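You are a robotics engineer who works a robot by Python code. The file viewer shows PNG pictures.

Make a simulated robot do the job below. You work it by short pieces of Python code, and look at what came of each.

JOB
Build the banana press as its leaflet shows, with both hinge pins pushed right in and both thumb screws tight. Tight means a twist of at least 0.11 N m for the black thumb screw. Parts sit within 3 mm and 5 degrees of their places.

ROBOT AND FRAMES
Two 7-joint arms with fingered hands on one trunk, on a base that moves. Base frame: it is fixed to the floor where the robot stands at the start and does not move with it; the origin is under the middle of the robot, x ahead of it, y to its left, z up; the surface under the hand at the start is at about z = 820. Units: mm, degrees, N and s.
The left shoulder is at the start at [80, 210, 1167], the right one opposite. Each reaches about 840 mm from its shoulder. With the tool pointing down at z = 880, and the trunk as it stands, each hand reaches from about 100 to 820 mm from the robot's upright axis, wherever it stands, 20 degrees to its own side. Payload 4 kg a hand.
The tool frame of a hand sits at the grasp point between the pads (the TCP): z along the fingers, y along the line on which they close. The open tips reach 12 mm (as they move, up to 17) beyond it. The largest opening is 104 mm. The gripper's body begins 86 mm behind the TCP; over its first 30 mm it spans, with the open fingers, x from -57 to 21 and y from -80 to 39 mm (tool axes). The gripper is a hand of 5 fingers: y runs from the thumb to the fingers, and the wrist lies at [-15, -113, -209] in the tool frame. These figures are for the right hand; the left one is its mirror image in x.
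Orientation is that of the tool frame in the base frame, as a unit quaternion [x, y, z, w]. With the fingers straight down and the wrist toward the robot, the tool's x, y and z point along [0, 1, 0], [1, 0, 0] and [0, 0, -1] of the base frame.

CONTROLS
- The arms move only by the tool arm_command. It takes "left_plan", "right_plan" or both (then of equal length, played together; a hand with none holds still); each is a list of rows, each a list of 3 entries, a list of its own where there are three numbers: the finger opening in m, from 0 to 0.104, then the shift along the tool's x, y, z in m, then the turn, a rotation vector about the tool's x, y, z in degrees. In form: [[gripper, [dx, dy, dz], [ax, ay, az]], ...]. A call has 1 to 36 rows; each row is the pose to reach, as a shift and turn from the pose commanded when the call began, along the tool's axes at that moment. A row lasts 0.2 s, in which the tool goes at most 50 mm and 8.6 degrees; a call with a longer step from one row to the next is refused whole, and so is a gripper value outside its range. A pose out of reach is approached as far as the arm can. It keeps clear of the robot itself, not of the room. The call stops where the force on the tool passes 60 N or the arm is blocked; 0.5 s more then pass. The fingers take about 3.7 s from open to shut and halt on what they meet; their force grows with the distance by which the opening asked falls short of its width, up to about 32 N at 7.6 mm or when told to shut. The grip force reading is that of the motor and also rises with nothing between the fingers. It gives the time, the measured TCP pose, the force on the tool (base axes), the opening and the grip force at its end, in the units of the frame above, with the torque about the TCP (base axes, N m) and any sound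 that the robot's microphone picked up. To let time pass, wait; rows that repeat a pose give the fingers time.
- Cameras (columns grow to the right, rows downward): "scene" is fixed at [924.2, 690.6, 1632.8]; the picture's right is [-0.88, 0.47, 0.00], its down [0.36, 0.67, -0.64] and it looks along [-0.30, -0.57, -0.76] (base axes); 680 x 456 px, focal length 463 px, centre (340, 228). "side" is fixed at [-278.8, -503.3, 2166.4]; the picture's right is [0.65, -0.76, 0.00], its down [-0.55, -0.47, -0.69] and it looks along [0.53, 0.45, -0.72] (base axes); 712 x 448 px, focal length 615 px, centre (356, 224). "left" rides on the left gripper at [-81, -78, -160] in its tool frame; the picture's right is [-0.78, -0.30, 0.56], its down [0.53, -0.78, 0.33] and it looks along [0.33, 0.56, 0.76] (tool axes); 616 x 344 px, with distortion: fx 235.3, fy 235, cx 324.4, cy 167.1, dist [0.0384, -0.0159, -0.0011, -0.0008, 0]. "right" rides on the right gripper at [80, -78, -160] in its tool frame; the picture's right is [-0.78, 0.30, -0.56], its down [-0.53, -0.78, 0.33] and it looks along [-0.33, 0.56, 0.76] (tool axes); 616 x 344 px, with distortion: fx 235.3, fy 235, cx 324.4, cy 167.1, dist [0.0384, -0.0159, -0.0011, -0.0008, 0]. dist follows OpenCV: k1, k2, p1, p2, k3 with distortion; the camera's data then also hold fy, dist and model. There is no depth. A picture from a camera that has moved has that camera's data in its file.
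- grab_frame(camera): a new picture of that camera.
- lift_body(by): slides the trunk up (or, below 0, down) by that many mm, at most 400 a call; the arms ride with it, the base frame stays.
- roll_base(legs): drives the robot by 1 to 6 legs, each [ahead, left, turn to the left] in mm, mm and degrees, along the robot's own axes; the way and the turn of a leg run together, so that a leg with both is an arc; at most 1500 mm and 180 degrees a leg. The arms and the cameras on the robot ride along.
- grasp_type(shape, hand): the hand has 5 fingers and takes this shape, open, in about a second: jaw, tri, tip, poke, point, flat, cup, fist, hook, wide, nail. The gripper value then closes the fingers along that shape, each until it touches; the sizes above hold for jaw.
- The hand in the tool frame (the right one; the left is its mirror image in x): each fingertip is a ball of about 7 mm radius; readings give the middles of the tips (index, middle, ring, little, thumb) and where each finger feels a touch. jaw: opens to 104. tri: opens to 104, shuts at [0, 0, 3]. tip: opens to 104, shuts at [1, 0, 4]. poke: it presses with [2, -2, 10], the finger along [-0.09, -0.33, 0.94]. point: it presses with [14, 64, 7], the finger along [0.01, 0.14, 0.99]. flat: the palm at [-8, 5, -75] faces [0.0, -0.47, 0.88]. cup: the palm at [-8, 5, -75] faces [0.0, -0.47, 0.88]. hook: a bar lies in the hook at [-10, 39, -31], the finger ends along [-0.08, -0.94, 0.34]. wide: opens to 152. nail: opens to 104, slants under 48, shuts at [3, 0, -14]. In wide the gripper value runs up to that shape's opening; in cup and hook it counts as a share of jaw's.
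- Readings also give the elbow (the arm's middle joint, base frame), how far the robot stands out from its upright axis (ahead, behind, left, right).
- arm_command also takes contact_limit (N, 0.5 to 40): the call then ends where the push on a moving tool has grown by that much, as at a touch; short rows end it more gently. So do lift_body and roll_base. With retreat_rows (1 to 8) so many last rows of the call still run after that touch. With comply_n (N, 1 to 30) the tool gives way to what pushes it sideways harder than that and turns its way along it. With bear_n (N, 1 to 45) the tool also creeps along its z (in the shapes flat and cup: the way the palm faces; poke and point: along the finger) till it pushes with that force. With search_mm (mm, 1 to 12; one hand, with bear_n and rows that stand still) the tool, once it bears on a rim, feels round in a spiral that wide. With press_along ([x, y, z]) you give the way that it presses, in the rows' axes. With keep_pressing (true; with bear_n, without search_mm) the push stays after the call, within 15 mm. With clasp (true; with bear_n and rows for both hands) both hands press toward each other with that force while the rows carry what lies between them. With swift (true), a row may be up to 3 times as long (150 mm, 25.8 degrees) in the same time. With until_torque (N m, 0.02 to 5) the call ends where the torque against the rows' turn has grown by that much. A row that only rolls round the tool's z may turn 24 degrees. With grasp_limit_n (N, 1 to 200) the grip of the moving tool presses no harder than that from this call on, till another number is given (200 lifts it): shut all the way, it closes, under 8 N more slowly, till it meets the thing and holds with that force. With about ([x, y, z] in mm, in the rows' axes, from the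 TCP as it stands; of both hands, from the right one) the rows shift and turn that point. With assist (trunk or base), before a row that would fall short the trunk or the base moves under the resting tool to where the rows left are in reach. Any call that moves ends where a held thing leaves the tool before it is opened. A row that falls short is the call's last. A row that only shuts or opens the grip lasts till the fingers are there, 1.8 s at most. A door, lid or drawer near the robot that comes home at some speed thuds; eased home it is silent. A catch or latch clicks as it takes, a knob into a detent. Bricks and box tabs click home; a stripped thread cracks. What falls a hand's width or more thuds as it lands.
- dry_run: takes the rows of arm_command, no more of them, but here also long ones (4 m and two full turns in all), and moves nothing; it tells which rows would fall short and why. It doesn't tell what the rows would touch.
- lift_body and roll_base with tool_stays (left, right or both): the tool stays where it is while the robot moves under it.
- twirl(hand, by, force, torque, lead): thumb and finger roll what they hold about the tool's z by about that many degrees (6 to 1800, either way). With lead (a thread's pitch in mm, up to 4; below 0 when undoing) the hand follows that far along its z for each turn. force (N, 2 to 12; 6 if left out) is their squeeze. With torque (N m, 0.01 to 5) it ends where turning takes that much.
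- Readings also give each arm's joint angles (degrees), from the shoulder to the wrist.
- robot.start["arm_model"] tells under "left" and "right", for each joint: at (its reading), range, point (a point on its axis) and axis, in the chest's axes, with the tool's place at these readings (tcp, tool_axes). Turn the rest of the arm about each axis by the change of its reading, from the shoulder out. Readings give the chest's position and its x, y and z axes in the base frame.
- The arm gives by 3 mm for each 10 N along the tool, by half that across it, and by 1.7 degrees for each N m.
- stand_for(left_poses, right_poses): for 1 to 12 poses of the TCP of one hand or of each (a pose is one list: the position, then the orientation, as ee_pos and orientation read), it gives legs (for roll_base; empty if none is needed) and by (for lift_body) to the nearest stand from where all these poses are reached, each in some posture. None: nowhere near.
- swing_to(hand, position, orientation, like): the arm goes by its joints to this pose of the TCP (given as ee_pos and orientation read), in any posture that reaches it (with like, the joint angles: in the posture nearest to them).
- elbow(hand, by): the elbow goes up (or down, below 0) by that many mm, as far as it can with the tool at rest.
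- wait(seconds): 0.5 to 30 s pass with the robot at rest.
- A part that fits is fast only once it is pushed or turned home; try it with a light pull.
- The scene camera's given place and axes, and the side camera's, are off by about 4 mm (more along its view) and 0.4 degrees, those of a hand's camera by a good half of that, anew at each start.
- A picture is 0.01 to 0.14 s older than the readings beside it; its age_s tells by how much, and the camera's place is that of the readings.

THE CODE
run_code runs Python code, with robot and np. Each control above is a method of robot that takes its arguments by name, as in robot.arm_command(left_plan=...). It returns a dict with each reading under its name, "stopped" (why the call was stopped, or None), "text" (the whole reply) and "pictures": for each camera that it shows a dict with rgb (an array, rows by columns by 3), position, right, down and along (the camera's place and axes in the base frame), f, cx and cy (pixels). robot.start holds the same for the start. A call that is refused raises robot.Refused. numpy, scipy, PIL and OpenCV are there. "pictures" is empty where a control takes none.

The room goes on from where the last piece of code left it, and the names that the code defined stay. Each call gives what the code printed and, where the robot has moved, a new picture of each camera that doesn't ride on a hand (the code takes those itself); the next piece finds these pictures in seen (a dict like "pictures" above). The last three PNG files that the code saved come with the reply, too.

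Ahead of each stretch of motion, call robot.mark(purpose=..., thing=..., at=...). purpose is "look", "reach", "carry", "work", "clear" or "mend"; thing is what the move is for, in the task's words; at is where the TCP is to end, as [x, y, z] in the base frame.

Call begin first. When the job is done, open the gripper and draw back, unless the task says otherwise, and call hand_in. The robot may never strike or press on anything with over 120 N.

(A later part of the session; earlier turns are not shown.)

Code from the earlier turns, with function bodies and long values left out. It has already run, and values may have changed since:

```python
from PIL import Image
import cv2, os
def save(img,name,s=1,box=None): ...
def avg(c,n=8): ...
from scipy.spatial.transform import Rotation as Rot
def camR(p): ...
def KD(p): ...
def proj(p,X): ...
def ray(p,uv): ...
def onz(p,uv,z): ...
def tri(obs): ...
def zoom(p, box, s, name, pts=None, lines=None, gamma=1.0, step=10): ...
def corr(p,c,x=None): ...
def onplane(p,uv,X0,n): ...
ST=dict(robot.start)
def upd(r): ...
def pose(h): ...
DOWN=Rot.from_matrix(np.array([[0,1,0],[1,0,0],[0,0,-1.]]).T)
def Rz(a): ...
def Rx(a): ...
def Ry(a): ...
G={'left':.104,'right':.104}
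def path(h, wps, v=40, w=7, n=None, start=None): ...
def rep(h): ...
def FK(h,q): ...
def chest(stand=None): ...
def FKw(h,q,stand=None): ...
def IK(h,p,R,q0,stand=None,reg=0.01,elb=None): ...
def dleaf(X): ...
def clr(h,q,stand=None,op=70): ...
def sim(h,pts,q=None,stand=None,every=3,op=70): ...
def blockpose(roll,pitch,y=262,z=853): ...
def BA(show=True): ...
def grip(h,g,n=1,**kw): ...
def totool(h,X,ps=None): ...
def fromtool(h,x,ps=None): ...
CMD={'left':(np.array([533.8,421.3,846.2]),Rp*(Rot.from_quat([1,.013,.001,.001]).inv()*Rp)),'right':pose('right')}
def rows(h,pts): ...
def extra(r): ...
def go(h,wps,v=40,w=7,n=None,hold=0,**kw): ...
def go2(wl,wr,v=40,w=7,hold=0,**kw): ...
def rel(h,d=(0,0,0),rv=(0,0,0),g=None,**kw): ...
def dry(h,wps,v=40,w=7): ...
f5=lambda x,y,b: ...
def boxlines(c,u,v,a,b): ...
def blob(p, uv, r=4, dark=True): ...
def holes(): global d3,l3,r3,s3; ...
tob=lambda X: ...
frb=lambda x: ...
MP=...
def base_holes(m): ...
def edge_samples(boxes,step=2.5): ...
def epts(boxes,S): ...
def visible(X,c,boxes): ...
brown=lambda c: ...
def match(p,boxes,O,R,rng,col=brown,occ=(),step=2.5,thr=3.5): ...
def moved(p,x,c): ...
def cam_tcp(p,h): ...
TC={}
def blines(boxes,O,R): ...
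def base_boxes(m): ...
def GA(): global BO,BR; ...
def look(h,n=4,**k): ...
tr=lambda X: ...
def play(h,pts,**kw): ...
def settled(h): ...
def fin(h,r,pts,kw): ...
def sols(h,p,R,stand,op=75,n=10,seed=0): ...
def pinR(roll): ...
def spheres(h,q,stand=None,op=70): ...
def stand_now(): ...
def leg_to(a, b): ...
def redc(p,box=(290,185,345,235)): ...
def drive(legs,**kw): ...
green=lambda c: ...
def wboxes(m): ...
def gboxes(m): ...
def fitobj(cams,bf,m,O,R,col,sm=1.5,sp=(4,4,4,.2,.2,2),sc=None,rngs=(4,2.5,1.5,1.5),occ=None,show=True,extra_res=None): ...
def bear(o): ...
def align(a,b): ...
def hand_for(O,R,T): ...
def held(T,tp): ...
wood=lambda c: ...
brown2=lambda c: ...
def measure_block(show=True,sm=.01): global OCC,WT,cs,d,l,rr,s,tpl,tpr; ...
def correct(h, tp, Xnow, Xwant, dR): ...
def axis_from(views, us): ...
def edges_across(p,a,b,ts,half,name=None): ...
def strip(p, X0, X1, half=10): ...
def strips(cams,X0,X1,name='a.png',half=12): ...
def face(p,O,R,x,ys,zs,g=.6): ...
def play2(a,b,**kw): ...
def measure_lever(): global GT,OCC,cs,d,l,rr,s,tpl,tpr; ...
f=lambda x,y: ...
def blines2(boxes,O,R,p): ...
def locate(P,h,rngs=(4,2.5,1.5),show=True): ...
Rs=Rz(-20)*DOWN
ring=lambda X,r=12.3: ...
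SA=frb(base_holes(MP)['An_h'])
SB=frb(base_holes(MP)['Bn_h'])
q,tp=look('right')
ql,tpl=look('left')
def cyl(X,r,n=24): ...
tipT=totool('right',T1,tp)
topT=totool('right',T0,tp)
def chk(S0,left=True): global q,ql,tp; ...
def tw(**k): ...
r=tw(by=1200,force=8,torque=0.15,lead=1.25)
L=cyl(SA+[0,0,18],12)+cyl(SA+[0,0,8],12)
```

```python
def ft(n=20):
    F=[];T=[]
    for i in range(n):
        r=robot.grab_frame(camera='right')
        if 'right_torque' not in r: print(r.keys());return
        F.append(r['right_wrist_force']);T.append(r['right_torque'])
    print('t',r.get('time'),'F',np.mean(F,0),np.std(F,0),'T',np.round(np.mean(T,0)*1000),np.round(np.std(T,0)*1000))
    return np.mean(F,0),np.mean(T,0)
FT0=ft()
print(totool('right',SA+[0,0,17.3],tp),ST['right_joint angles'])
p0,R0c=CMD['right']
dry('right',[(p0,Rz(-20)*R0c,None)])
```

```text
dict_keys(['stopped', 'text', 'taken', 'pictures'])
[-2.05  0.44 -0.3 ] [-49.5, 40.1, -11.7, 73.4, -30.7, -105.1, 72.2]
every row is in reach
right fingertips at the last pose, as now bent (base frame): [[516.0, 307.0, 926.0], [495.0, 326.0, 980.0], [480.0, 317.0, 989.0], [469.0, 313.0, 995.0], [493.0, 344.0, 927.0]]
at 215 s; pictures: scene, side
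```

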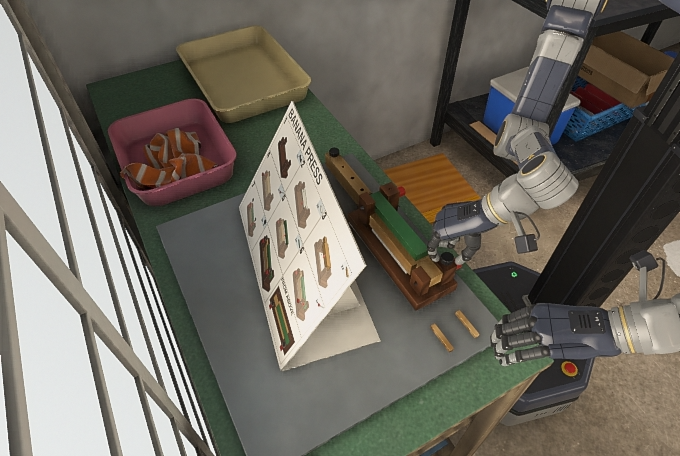

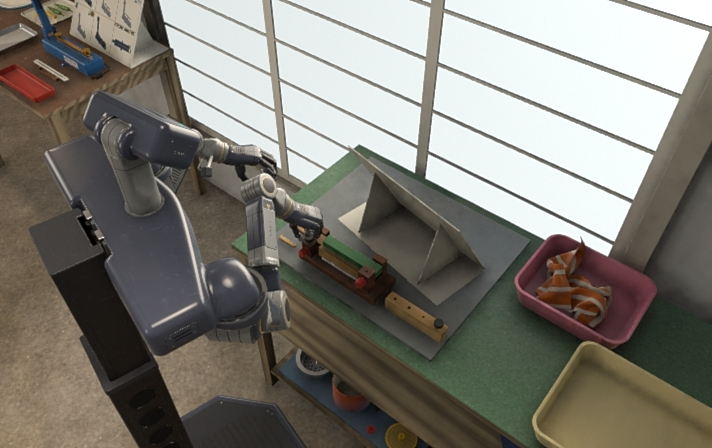

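```python
robot.mark(purpose='work',thing='first thumb screw',at=[503.7,324.3,930.0])
q_before=q
p0,R0c=CMD['right']
# rows are relative to the commanded pose, so a plain tool-frame shift centres the pinch
r=upd(robot.arm_command(right_plan=[[0.024,[-0.0016,0.0008,0.0005],[0,0,0]],[0,[-0.0016,0.0008,0.0005],[0,0,0]],[0,[-0.0016,0.0008,0.0005],[0,0,0]]],grasp_limit_n=16));rep('right');extra(r)
G['right']=0;CMD['right']=settled('right')
q,tp=look('right');sT=totool('right',SA+[0,0,12],tp);print(sT)
zoom(q,(280,185,355,240),14,'a.png',gamma=.5)
```

```text
right t 216.4 p [504.4 324.5 929.2] y [0.792, -0.611, 0.006] z [0.004, -0.005, -1.0] F [0.0, 1.3, 1.2] T [-0.03, 0.02, -0.01] open 21.2 gf 15.9 stop None
   > left_mean force: [0.09, -0.3, -0.06]
   > right_mean force: [0.6, 1.02, 0.99]
   > right_touch: [[0.6, 12.1, 4.3], -, -, -, [0.5, -11.9, 2.7]]
locate right [ 0.36  1.01  0.29 -0.08  0.04  0.11] n 222 mad px 0.15
tcp [504.09 324.04 929.49] in base [-30.77 104.7   63.89] cmd-true [-0.36 -1.01 -0.29] [ 0.08 -0.04 -0.11]
[-0.42 -0.08  4.08]
at 216 s; pictures: scene, side, a.png
```

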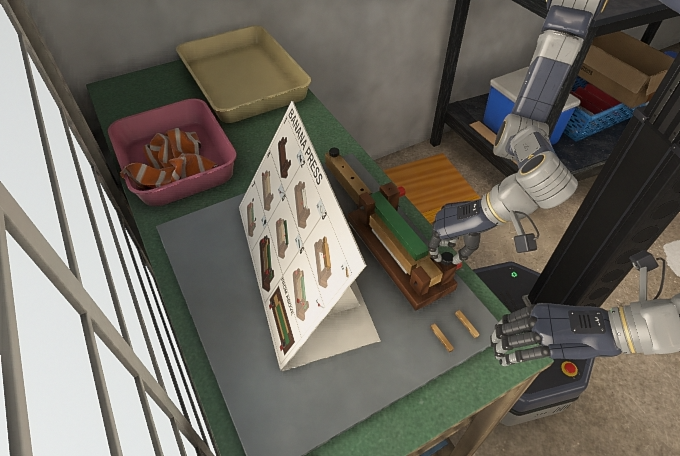

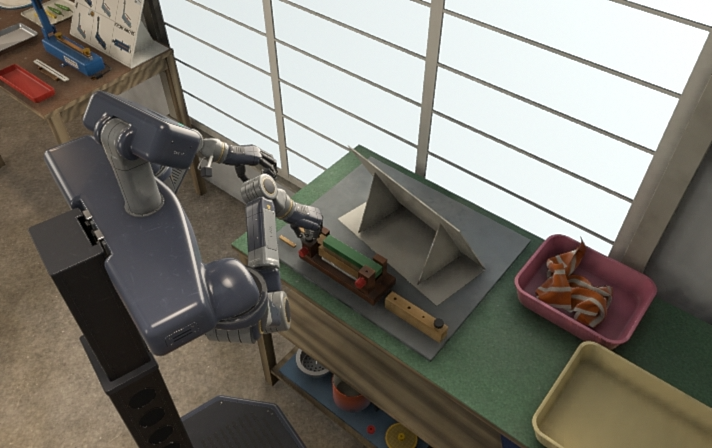

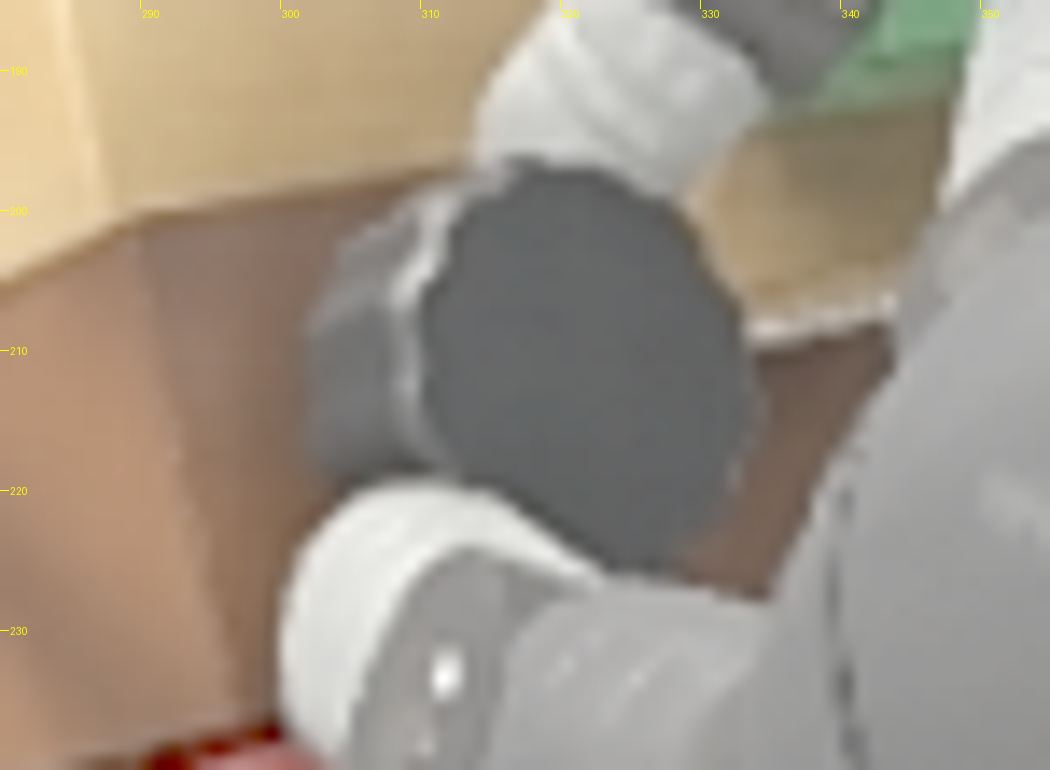

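```python
q_before=q;tp_before=tp
r=upd(robot.arm_command(right_plan=[[0,[0,0,0],[0,0,2.0*(i+1)]] for i in range(10)],until_torque=0.15));rep('right');extra(r)
print(ST['right_fingertips'])
Ts=[r['right_torque']]
for i in range(2):
    r=upd(robot.wait(seconds=0.5));Ts.append(r['right_torque'])
print(Ts,r.get('right_mean force'))
CMD['right']=settled('right')
q,tp=look('right');print('turned',np.degrees((tp[1]*tp_before[1].inv()).as_rotvec()))
def topview(p,C,half=18,s=20):
    g=np.linspace(-half,half,2*half*s)
    X,Y=np.meshgrid(-g,-g,indexing='ij')
    W=np.stack([C[0]+X,C[1]+Y,np.full_like(X,C[2])],-1).reshape(-1,3)
    uv=(proj(p,W)-.5).astype(np.float32).reshape(len(g),len(g),2)
    im=cv2.remap(p['rgb'],uv[...,0],uv[...,1],cv2.INTER_CUBIC)
    return (255*(im/255.)**.5).astype(np.uint8)
Image.fromarray(np.hstack([topview(q_before,SA+[0,0,17.3]),topview(q,SA+[0,0,17.3])])).save('a.png')
```

```text
right t 219.7 p [504.9 324.2 929.5] y [0.617, -0.787, 0.004] z [0.001, -0.004, -1.0] F [1.8, 1.0, -0.5] T [-0.01, -0.02, 0.16] open 20.9 gf 15.9 stop stopped in row 8 (right hand): the torque grew by the amount asked; the commanded pose is now the measured one
   > right_touch: [[1.1, 11.3, 4.3], -, -, -, [-0.7, -11.6, 3.5]]
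   > stopped in row 8 (right hand): the torque grew by the amount asked; the commanded pose is now the measured one
[[2.4, 15.0, 3.0], [-8.7, -2.6, -59.2], [-26.2, -4.0, -64.7], [-37.1, -5.3, -71.1], [-1.9, -17.7, 1.2]]
[[-0.01, -0.02, 0.16], [0.0, -0.01, 0.16], [0.0, 0.01, 0.2]] [0.86, -0.99, 0.28]
locate right [-1.63  0.32  0.9  -0.1   0.13  0.21] n 358 mad px 0.39
tcp [504.13 323.86 930.03] in base [-30.73 104.53  64.44] cmd-true [ 1.63 -0.32 -0.9 ] [ 0.1  -0.13 -0.21]
turned [  0.1    0.2  -14.05]
at 221 s; pictures: scene, side, a.png
```

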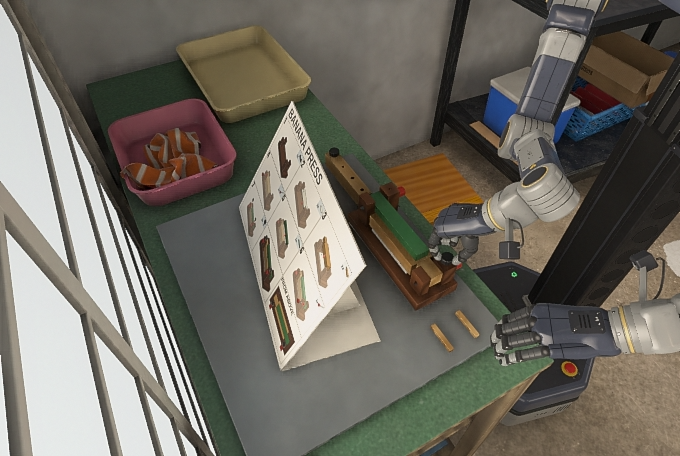

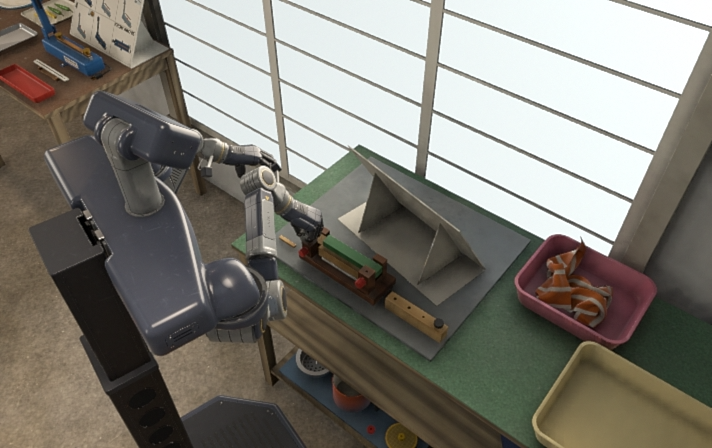

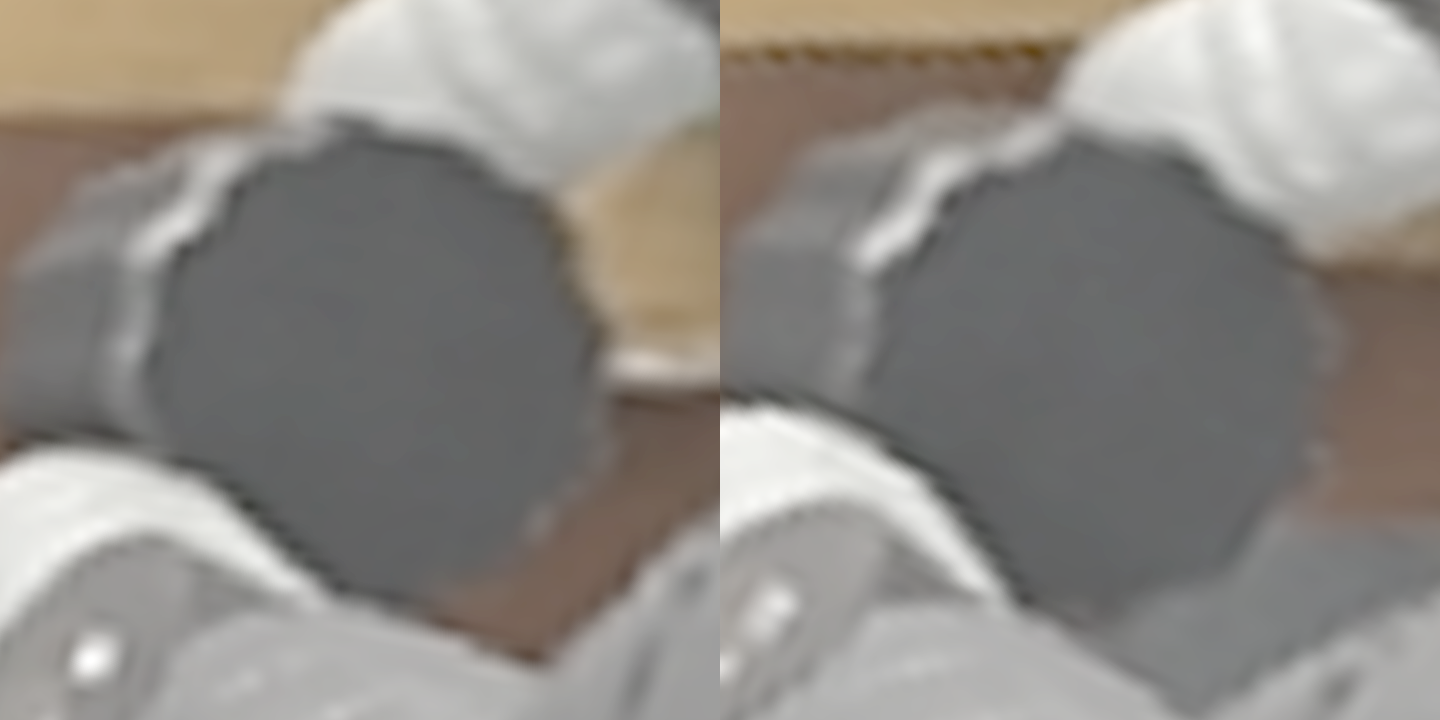

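```python
p0,R0c=CMD['right']
sc2=np.array([528.6,-91.8,888.4])
hov=sc2+[0,0,15]-Rs.apply([0,-1.3,0])
wps=[(p0+[0,0,25],None,0.034),(p0+[1,-45,55],Rz(-46)*DOWN,0.042),(np.array([512,125,990.]),Rz(-32)*DOWN,None),(np.array([524,-40,965.]),Rz(-22)*DOWN,None),(hov+[0,3,18],Rs,None),(hov,Rs,None)]
dry('right',wps)
```

```text
every row is in reach
right fingertips at the last pose, as now bent (base frame): [[541.0, -96.0, 900.0], [520.0, -100.0, 962.0], [513.0, -115.0, 968.0], [508.0, -125.0, 974.0], [510.0, -87.0, 901.0]]
at 221 s; pictures: scene, side
```

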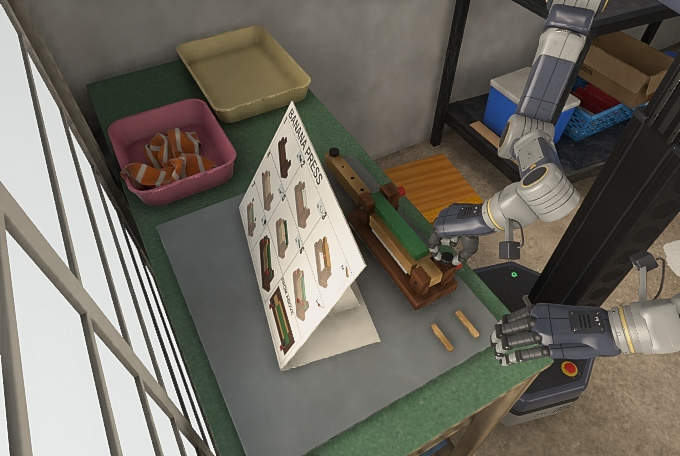

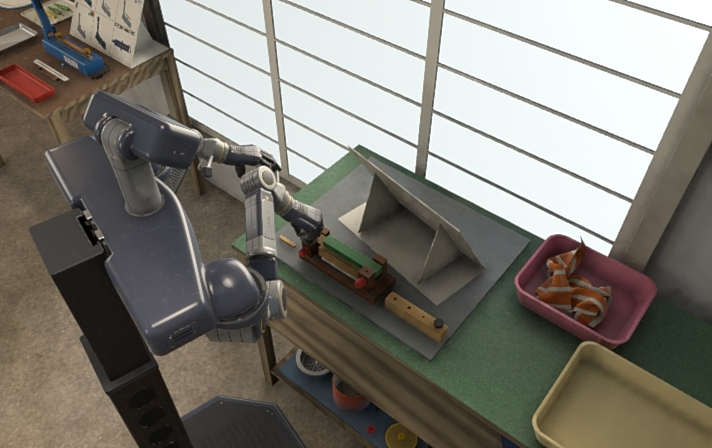

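```python
robot.mark(purpose='clear',thing='first thumb screw',at=[float(x) for x in p0])
r=grip('right',0.033,1)
assert ST['right_opening']>26
robot.mark(purpose='reach',thing='second thumb screw',at=[529.8,-92.2,887.0])
r=go('right',wps,v=40,hold=1)
q,tp=look('right')
u=proj(q,sc2);print(u)
zoom(q,(275,185,350,245),14,'a.png',lines=cyl(sc2,12)+cyl(sc2-[0,0,10],12),gamma=.6)
Image.fromarray(q['rgb']).resize((1232,688),Image.BICUBIC).save('c.png')
ql,_=look('left');zoom(ql,(400,10,600,150),6,'b.png',gamma=.7)
```

```text
right t 222.0 p [504.6 324.4 929.7] y [0.615, -0.789, 0.004] z [0.001, -0.004, -1.0] F [0.5, 0.3, 0.1] T [0.02, 0.02, 0.0] open 33.7 gf 0.2 stop None
[[-0.6, 22.6, 4.1], [-8.1, -3.2, -49.7], [-24.4, -6.8, -59.7], [-37.0, -8.9, -66.4], [-1.0, -23.9, 2.4]] []
right t 225.5 p [526.6 -91.9 903.1] y [0.937, -0.351, -0.006] z [-0.005, 0.004, -1.0] F [-0.8, -0.5, 0.0] T [0.0, 0.0, 0.01] open 41.4 gf 0.0 stop None
   settled-target [-2.31 -0.26 -0.95] [ 0.05  0.2  -0.47] q [4.0, 24.9, 7.6, 90.7, 0.2, -78.7, -5.6]
locate right [-0.44  1.18  0.56  0.03 -0.01  0.23] n 37 mad px 0.19
tcp [527.07 -91.33 903.01] in base [ -15.54 -311.05   37.85] cmd-true [ 2.75 -0.91  0.39] [-0.08 -0.19  0.24]
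[311.38 212.38]
locate left [-0.41  0.18 -0.58 -0.05 -0.05  0.16] n 273 mad px 0.19
tcp [540.21 536.35 983.73] in base [  9.27 316.36 117.95] cmd-true [4.73 2.52 1.96] [-0.13  0.21 -0.57]
at 226 s; pictures: scene, side, a.png, c.png, b.png
```

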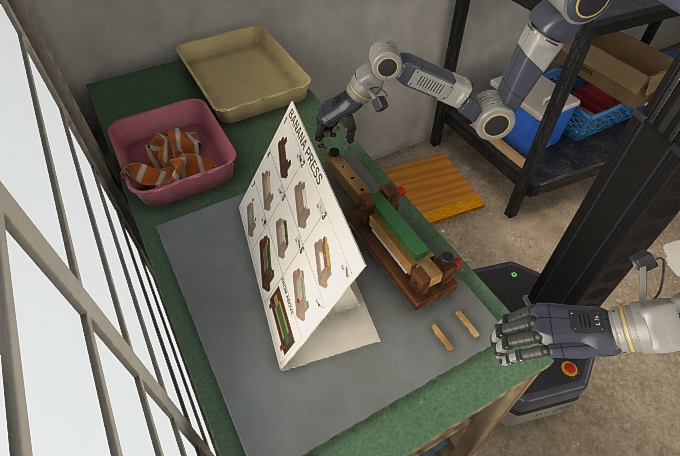

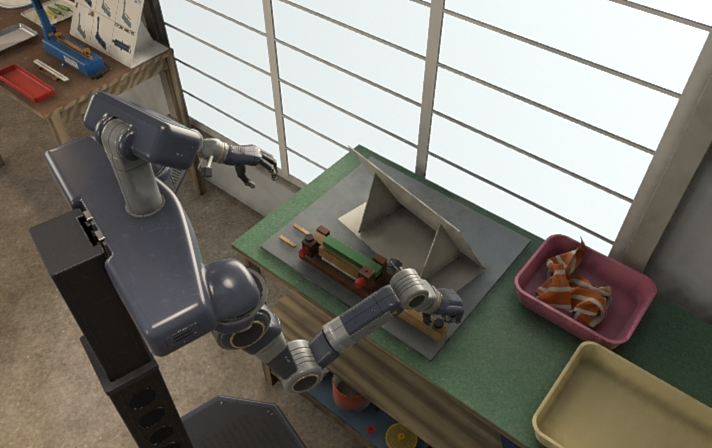

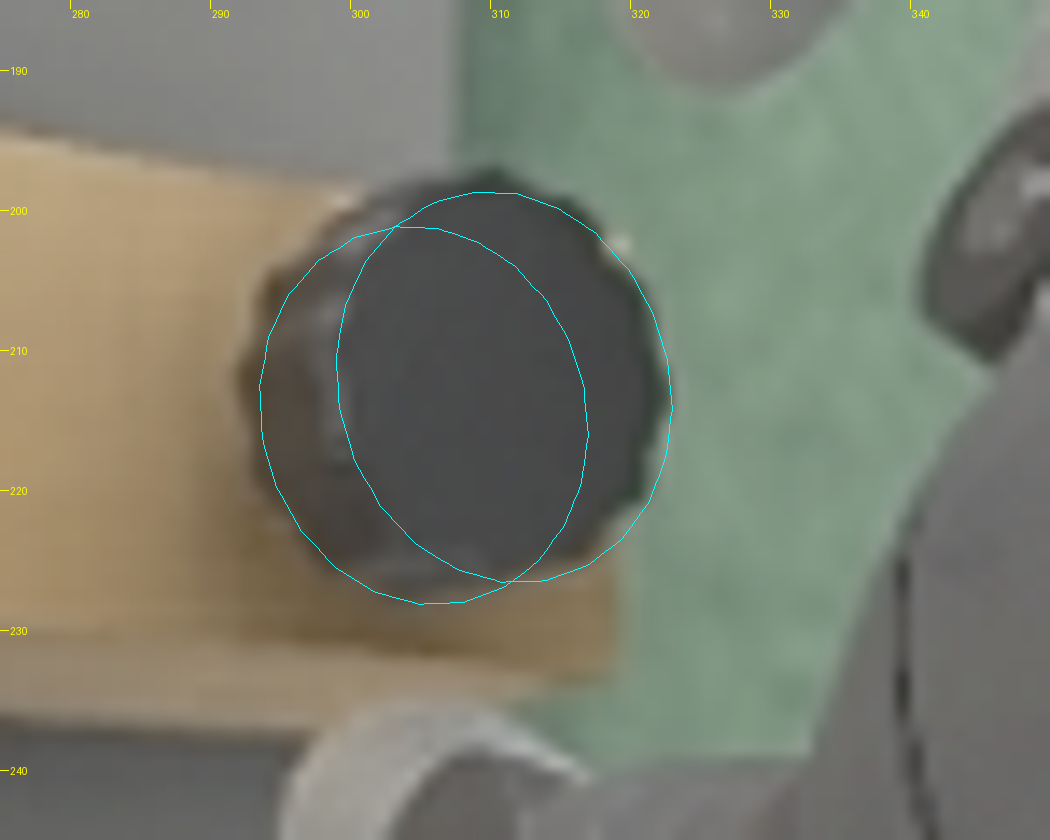

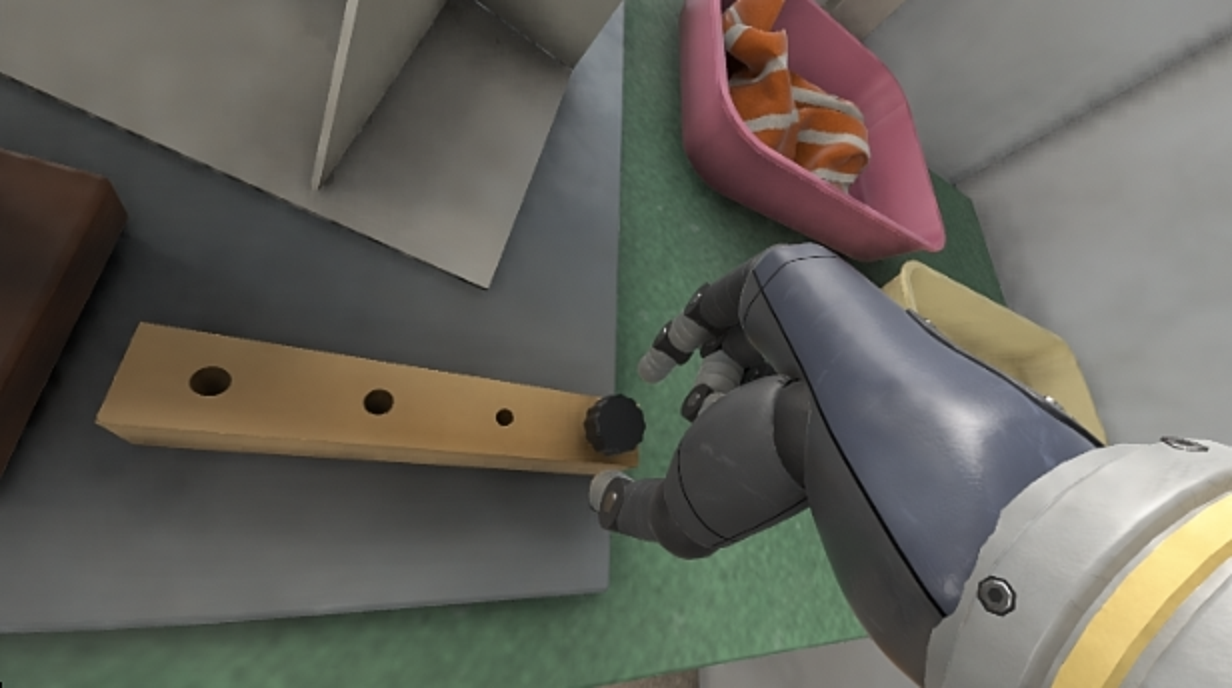

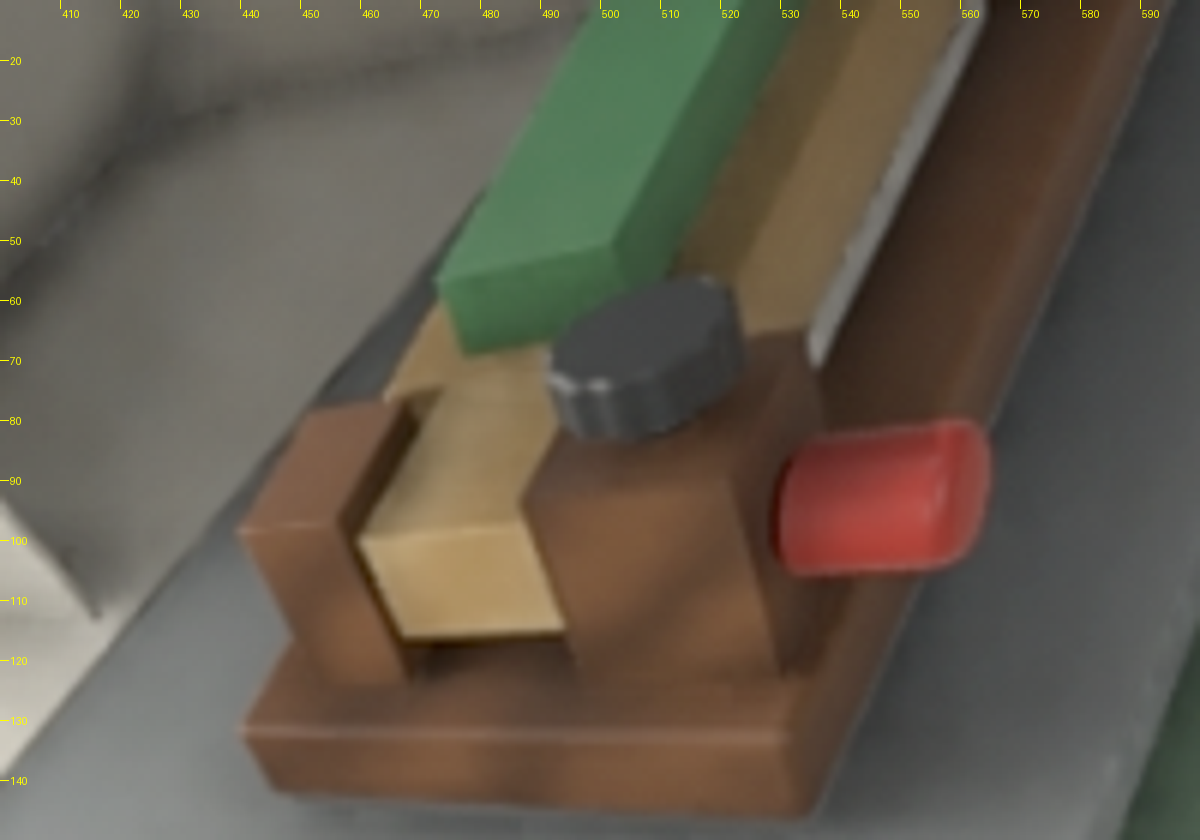

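```python
s2=onz(q,np.array([310.4,211.3]),888.9);print(s2)
want=np.array([s2[0],s2[1],887.3])-tp[1].apply([0,-1.0,0])
off=CMD['right'][0]-tp[0]
pc=want+0.75*off
r=go('right',[(pc+[0,0,8],None,0.038),(pc,None,0.034)],n=4,hold=1)
q,tp=look('right')
print(totool('right',s2,tp))
zoom(q,(280,185,355,245),14,'a.png',lines=cyl(fromtool('right',[0,-1,-1.6],tp),12),pts=[s2],gamma=.6)
```

```text
[529.26 -90.49 888.9 ]
right t 227.0 p [528.9 -91.2 888.8] y [0.937, -0.351, -0.006] z [-0.005, 0.004, -1.0] F [0.3, 0.7, -0.1] T [0.02, 0.0, -0.01] open 31.8 gf 0.0 stop None
   settled-target [-4.07 -1.01 -0.65] [ 0.03  0.15 -0.4 ] q [3.9, 23.7, 7.6, 88.9, 0.3, -75.7, -5.5]
locate right [-0.07  1.25  0.61  0.13  0.    0.07] n 26 mad px 0.11
tcp [528.12 -91.28 887.55] in base [ -14.48 -311.03   22.39] cmd-true [ 4.14 -0.25  0.03] [-0.15 -0.15  0.33]
[ 1.13  0.79 -1.35]
at 227 s; pictures: scene, side, a.png
```

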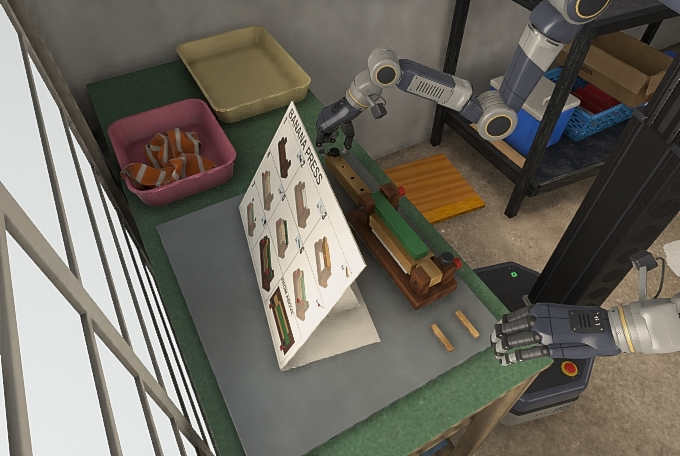

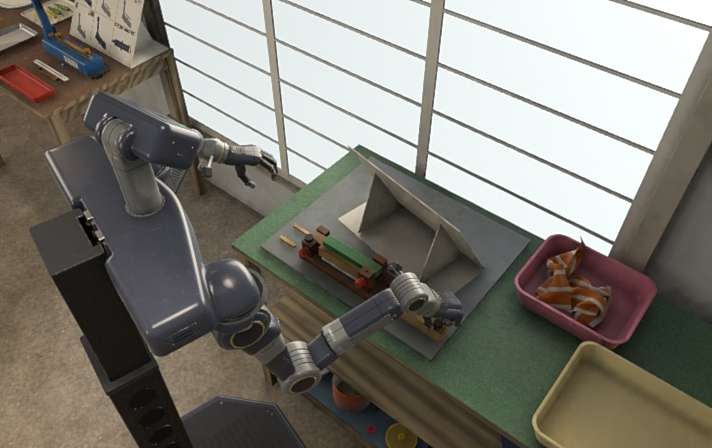

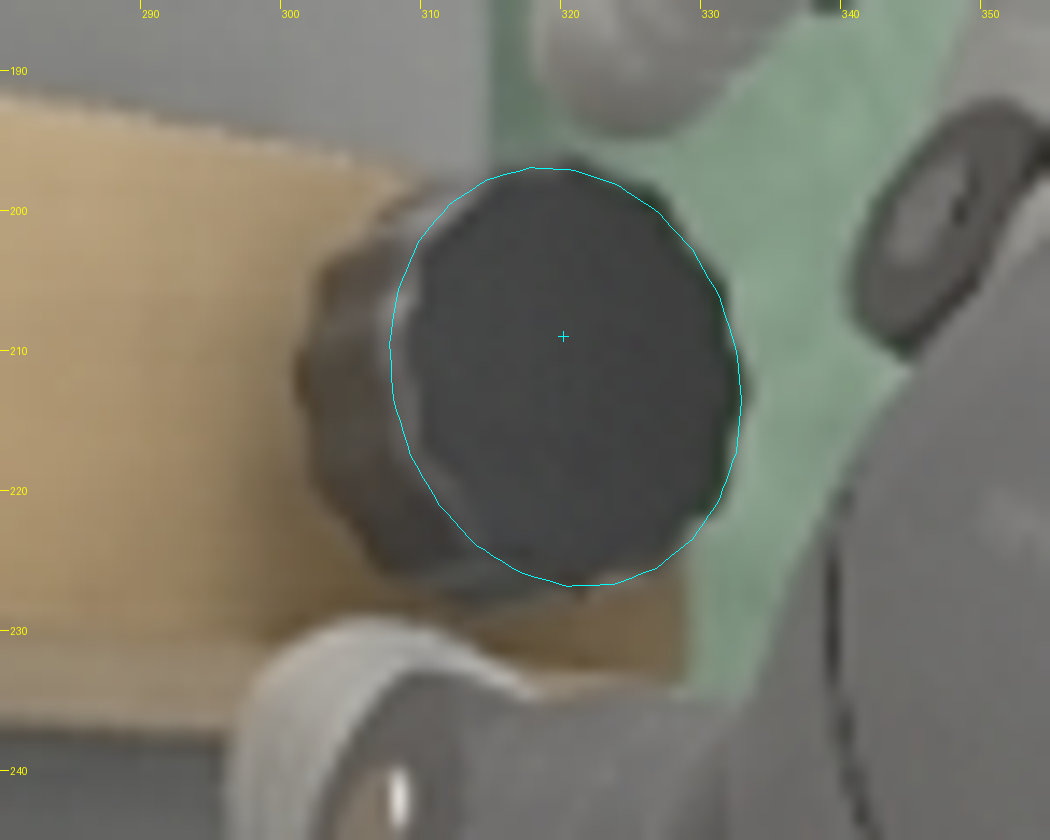

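```python
r=grip('right',0,2,grasp_limit_n=9)
assert 14<ST['right_opening']<26
RB=Rz(0)*DOWN
pB=SB+[0,0,5]-RB.apply(tipT)
robot.mark(purpose='carry',thing='second thumb screw',at=[float(x) for x in pB-[0,0,19]])
r=rel('right',(0,0,30),v=10)
P=avg('right',4);pp=corr(P,'right');tp0=(cam_tcp(P,'right'),Rot.from_matrix(camR(P).T@TC['right'][1]))
zoom(pp,(280,185,355,245),14,'a.png',lines=cyl(fromtool('right',topT,tp0),12)+cyl(fromtool('right',tipT,tp0),3),gamma=.6)
p0=CMD['right'][0]
wps=[(p0+[-5,35,45],Rz(-16)*DOWN,None),(pB+[6,-70,20],Rz(-6)*DOWN,None),(pB+[0,-8,13],RB,None),(pB,RB,None)]
dry('right',wps+[(None,Rz(-65)*DOWN,None)])
dry('right',wps+[(None,Rz(40)*DOWN,None)])
```

```text
right t 228.5 p [528.7 -91.3 888.6] y [0.937, -0.351, -0.006] z [-0.005, 0.004, -1.0] F [-0.6, -0.4, -0.6] T [-0.01, 0.0, 0.01] open 18.3 gf 9.1 stop None
[[0.7, 16.7, 4.0], [-8.8, -4.8, -54.5], [-25.3, -6.8, -62.2], [-36.0, -7.8, -67.8], [0.4, -16.7, 3.6]] ['right_touch: [[1.4, 11.5, 4.2], -, -, -, [0.1, -12.0, 2.0]]']
right t 229.8 p [527.  -92.1 917.2] y [0.937, -0.351, -0.006] z [-0.005, 0.004, -1.0] F [-0.1, 0.4, 0.0] T [-0.01, -0.01, 0.02] open 19.1 gf 9.0 stop None
   settled-target [-4.82  0.15 -2.6 ] [ 0.05  0.16 -0.4 ] q [3.9, 26.1, 7.4, 91.8, -0.1, -81.1, -5.3]
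   > right_touch: [[0.9, 11.8, 4.1], -, -, -, [0.8, -13.3, 2.8]]
every row is in reach
right fingertips at the last pose, as now bent (base frame): [[514.0, 109.0, 972.0], [497.0, 122.0, 1035.0], [481.0, 118.0, 1041.0], [470.0, 113.0, 1047.0], [499.0, 139.0, 973.0]]
every row is in reach
right fingertips at the last pose, as now bent (base frame): [[518.0, 136.0, 972.0], [510.0, 116.0, 1035.0], [518.0, 101.0, 1041.0], [525.0, 92.0, 1047.0], [493.0, 113.0, 973.0]]
at 230 s; pictures: scene, side, a.png
```

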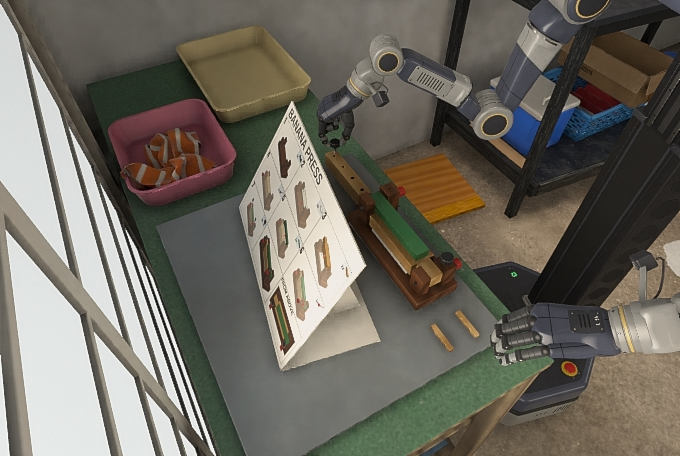

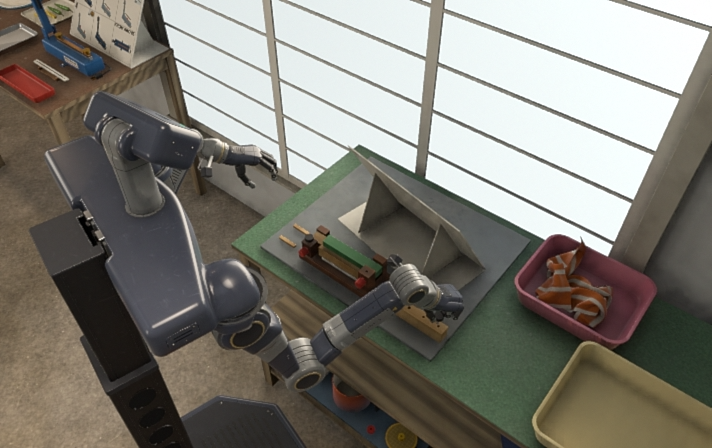

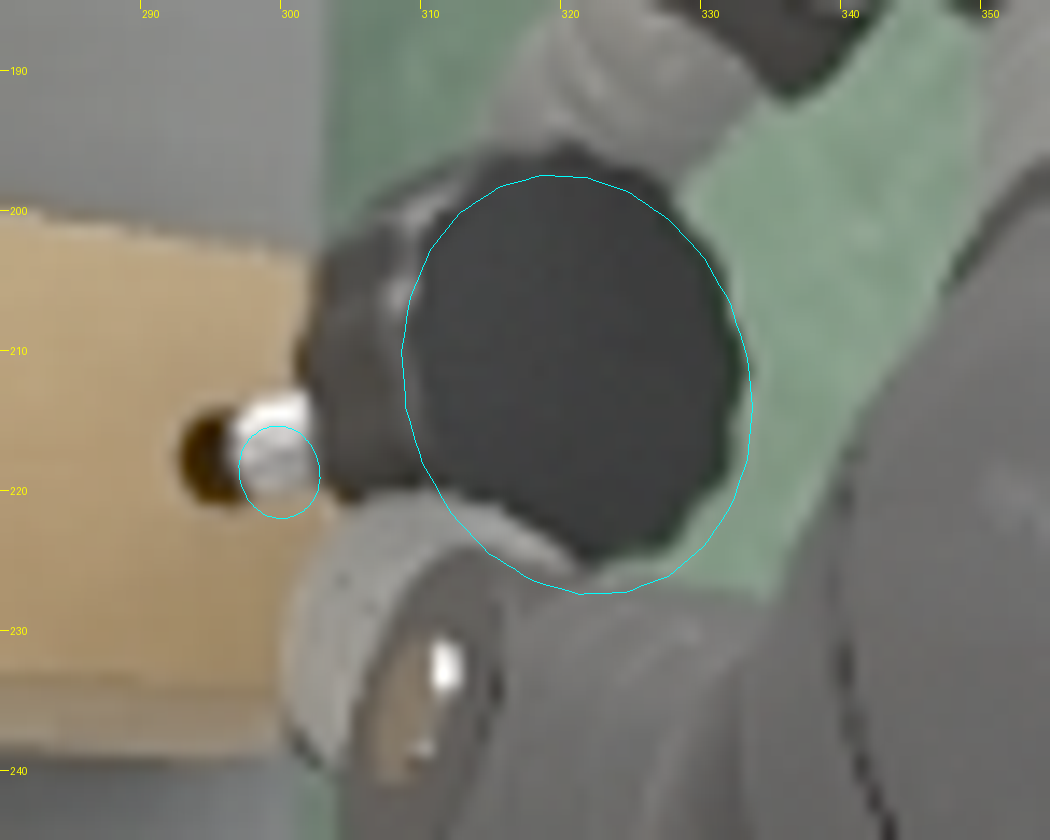

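```python
def ontool(p,uv,zt,tp):
    o=totool('right',p['position'],tp);d=tp[1].inv().apply(ray(p,np.array(uv,float)));return o+d*(zt-o[2])/d[2]
topT=ontool(pp,(320.8,210.2),-1.6,tp0);tipT=ontool(pp,(299.3,216.8),33.6,tp0);print(topT,tipT)
pB=SB+[0,0,5]-RB.apply(tipT)
wps=[(p0+[-5,35,45],Rz(-16)*DOWN,None),(pB+[6,-70,20],Rz(-6)*DOWN,None),(pB+[0,-8,13],RB,None),(pB,RB,None)]
r=go('right',wps,v=30,hold=1)
tip,top=chk(SB,left=False)
S=corr(avg('scene',6),'scene');u=proj(S,SB)
zoom(S,(int(u[0])-30,int(u[1])-35,int(u[0])+30,int(u[1])+15),16,'c.png',pts=[SB,tip,top])
```

```text
[ 0.42  0.06 -1.6 ] [ 1.19  0.44 33.6 ]
right t 232.4 p [504.3 122.2 976.1] y [1.0, -0.003, -0.006] z [-0.006, 0.003, -1.0] F [-0.3, -0.6, 0.6] T [0.0, 0.02, 0.02] open 19.1 gf 9.0 stop None
   settled-target [-2.1  -1.85 -0.14] [ 0.1   0.06 -0.31] q [-14.8, 25.1, -4.6, 107.9, -1.4, -96.2, 5.2]
   > right_touch: [[0.9, 12.7, 4.4], -, -, -, [-0.2, -12.8, 3.3]]
locate right [ 0.15  0.96 -0.17  0.13  0.26  0.27] n 345 mad px 0.14
tcp [505.16 121.92 975.91] in base [-33.52 -97.36 110.52] cmd-true [1.95 0.9  0.31] [-0.22 -0.32  0.04]
tip-S [-2.14 -0.76  4.69] top-S [-2.32 -1.67 39.89]
at 232 s; pictures: scene, side, a.png, c.png
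```

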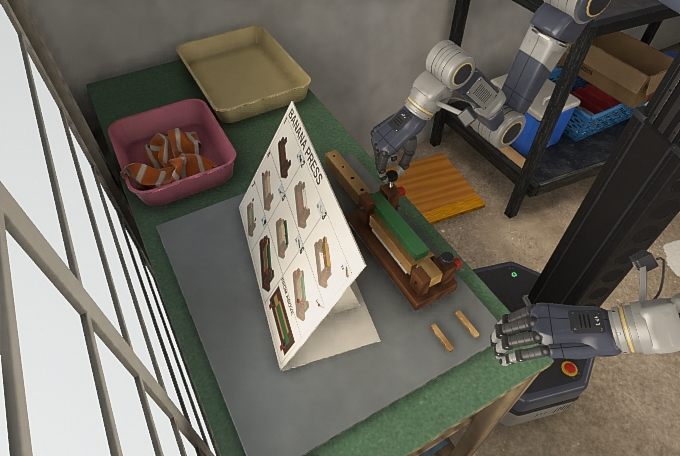

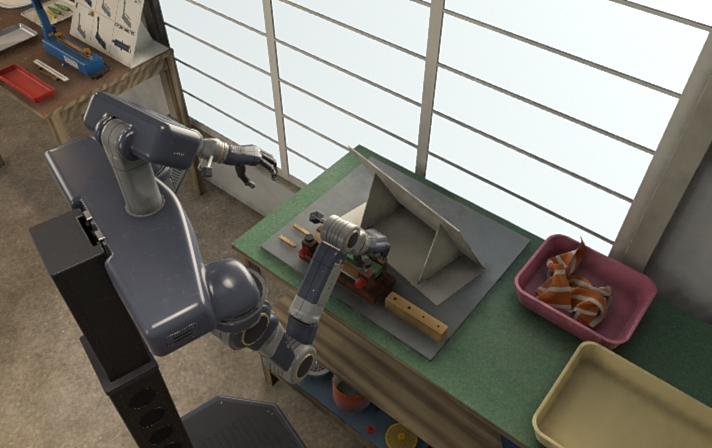

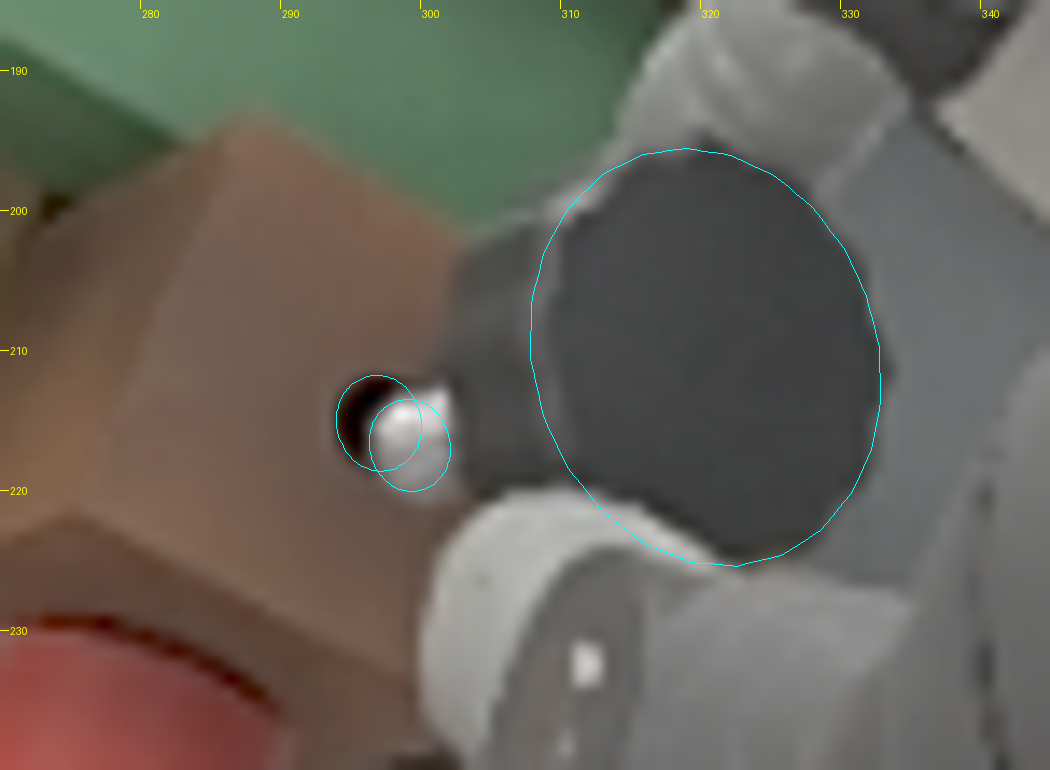

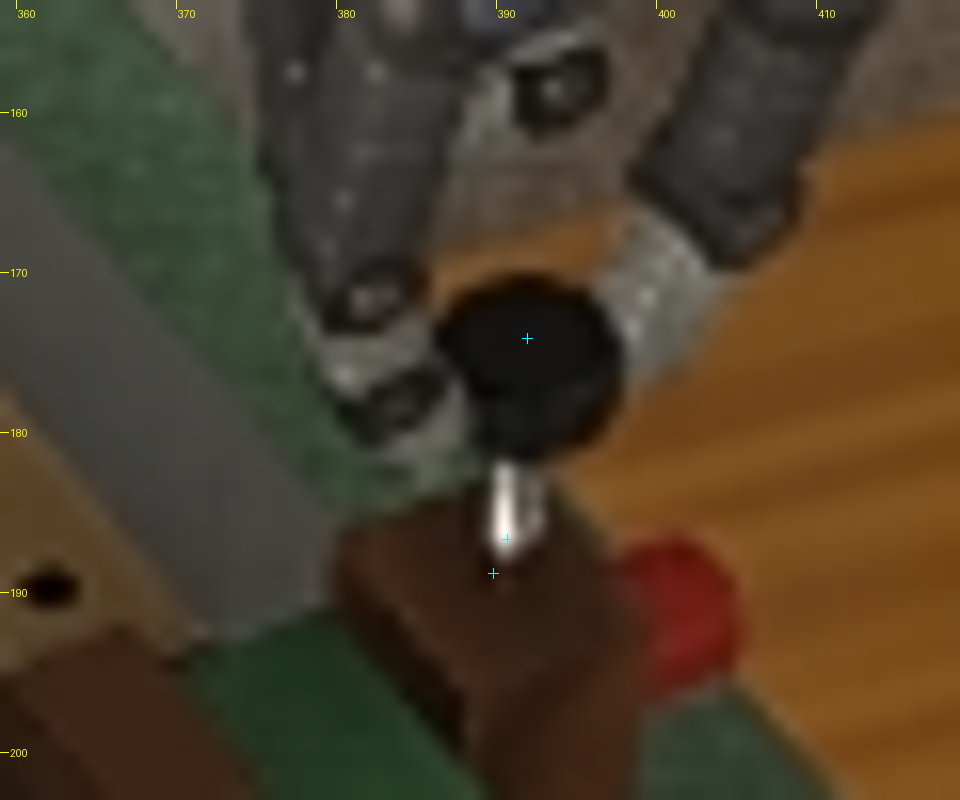

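```python
pc,Rc=correct('right',tp,tip,SB+[0.1,0.1,2.2],Rx(-1.0))
r=go('right',[(pc,Rc,None),(pc+[0,0,-5],None,None),(pc+[0,0,-21],None,None)],v=1.3,contact_limit=3)
tip,top=chk(SB,left=False)
S=corr(avg('scene',6),'scene');u=proj(S,SB)
zoom(S,(int(u[0])-30,int(u[1])-35,int(u[0])+30,int(u[1])+15),16,'c.png',pts=[SB,tip,top])
print(totool('right',SB,tp))
```

```text
right t 234.7 p [506.6 124.6 971.6] y [1.0, -0.006, 0.001] z [0.001, -0.016, -1.0] F [1.0, -0.2, -0.1] T [0.0, -0.01, 0.0] open 18.4 gf 9.3 stop stopped in row 9 (right hand): the force on the tool changed by as much as was asked; the commanded pose now lies on the row's line, as far along as the tool got
   settled-target [-2.27  1.78 18.97] [ 0.16 -0.15 -0.31] q [-15.3, 24.6, -5.3, 107.3, -2.8, -94.9, 5.7]
   > right_touch: [[0.9, 11.3, 3.7], -, -, -, [0.9, -11.4, 3.8]]
   > stopped in row 9 (right hand): the force on the tool changed by as much as was asked; the commanded pose now lies on the row's line, as far along as the tool got
locate right [ 0.65 -0.99 -0.1   0.01  0.08  0.24] n 322 mad px 0.13
tcp [507.72 125.05 971.62] in base [-30.9  -94.28 106.22] cmd-true [ 1.62 -0.79  0.1 ] [-0.17  0.07  0.07]
tip-S [0.66 1.75 0.38] top-S [ 0.23  1.49 35.59]
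[-0.55 -0.21 34.01]
at 235 s; pictures: scene, side, a.png, c.png
```

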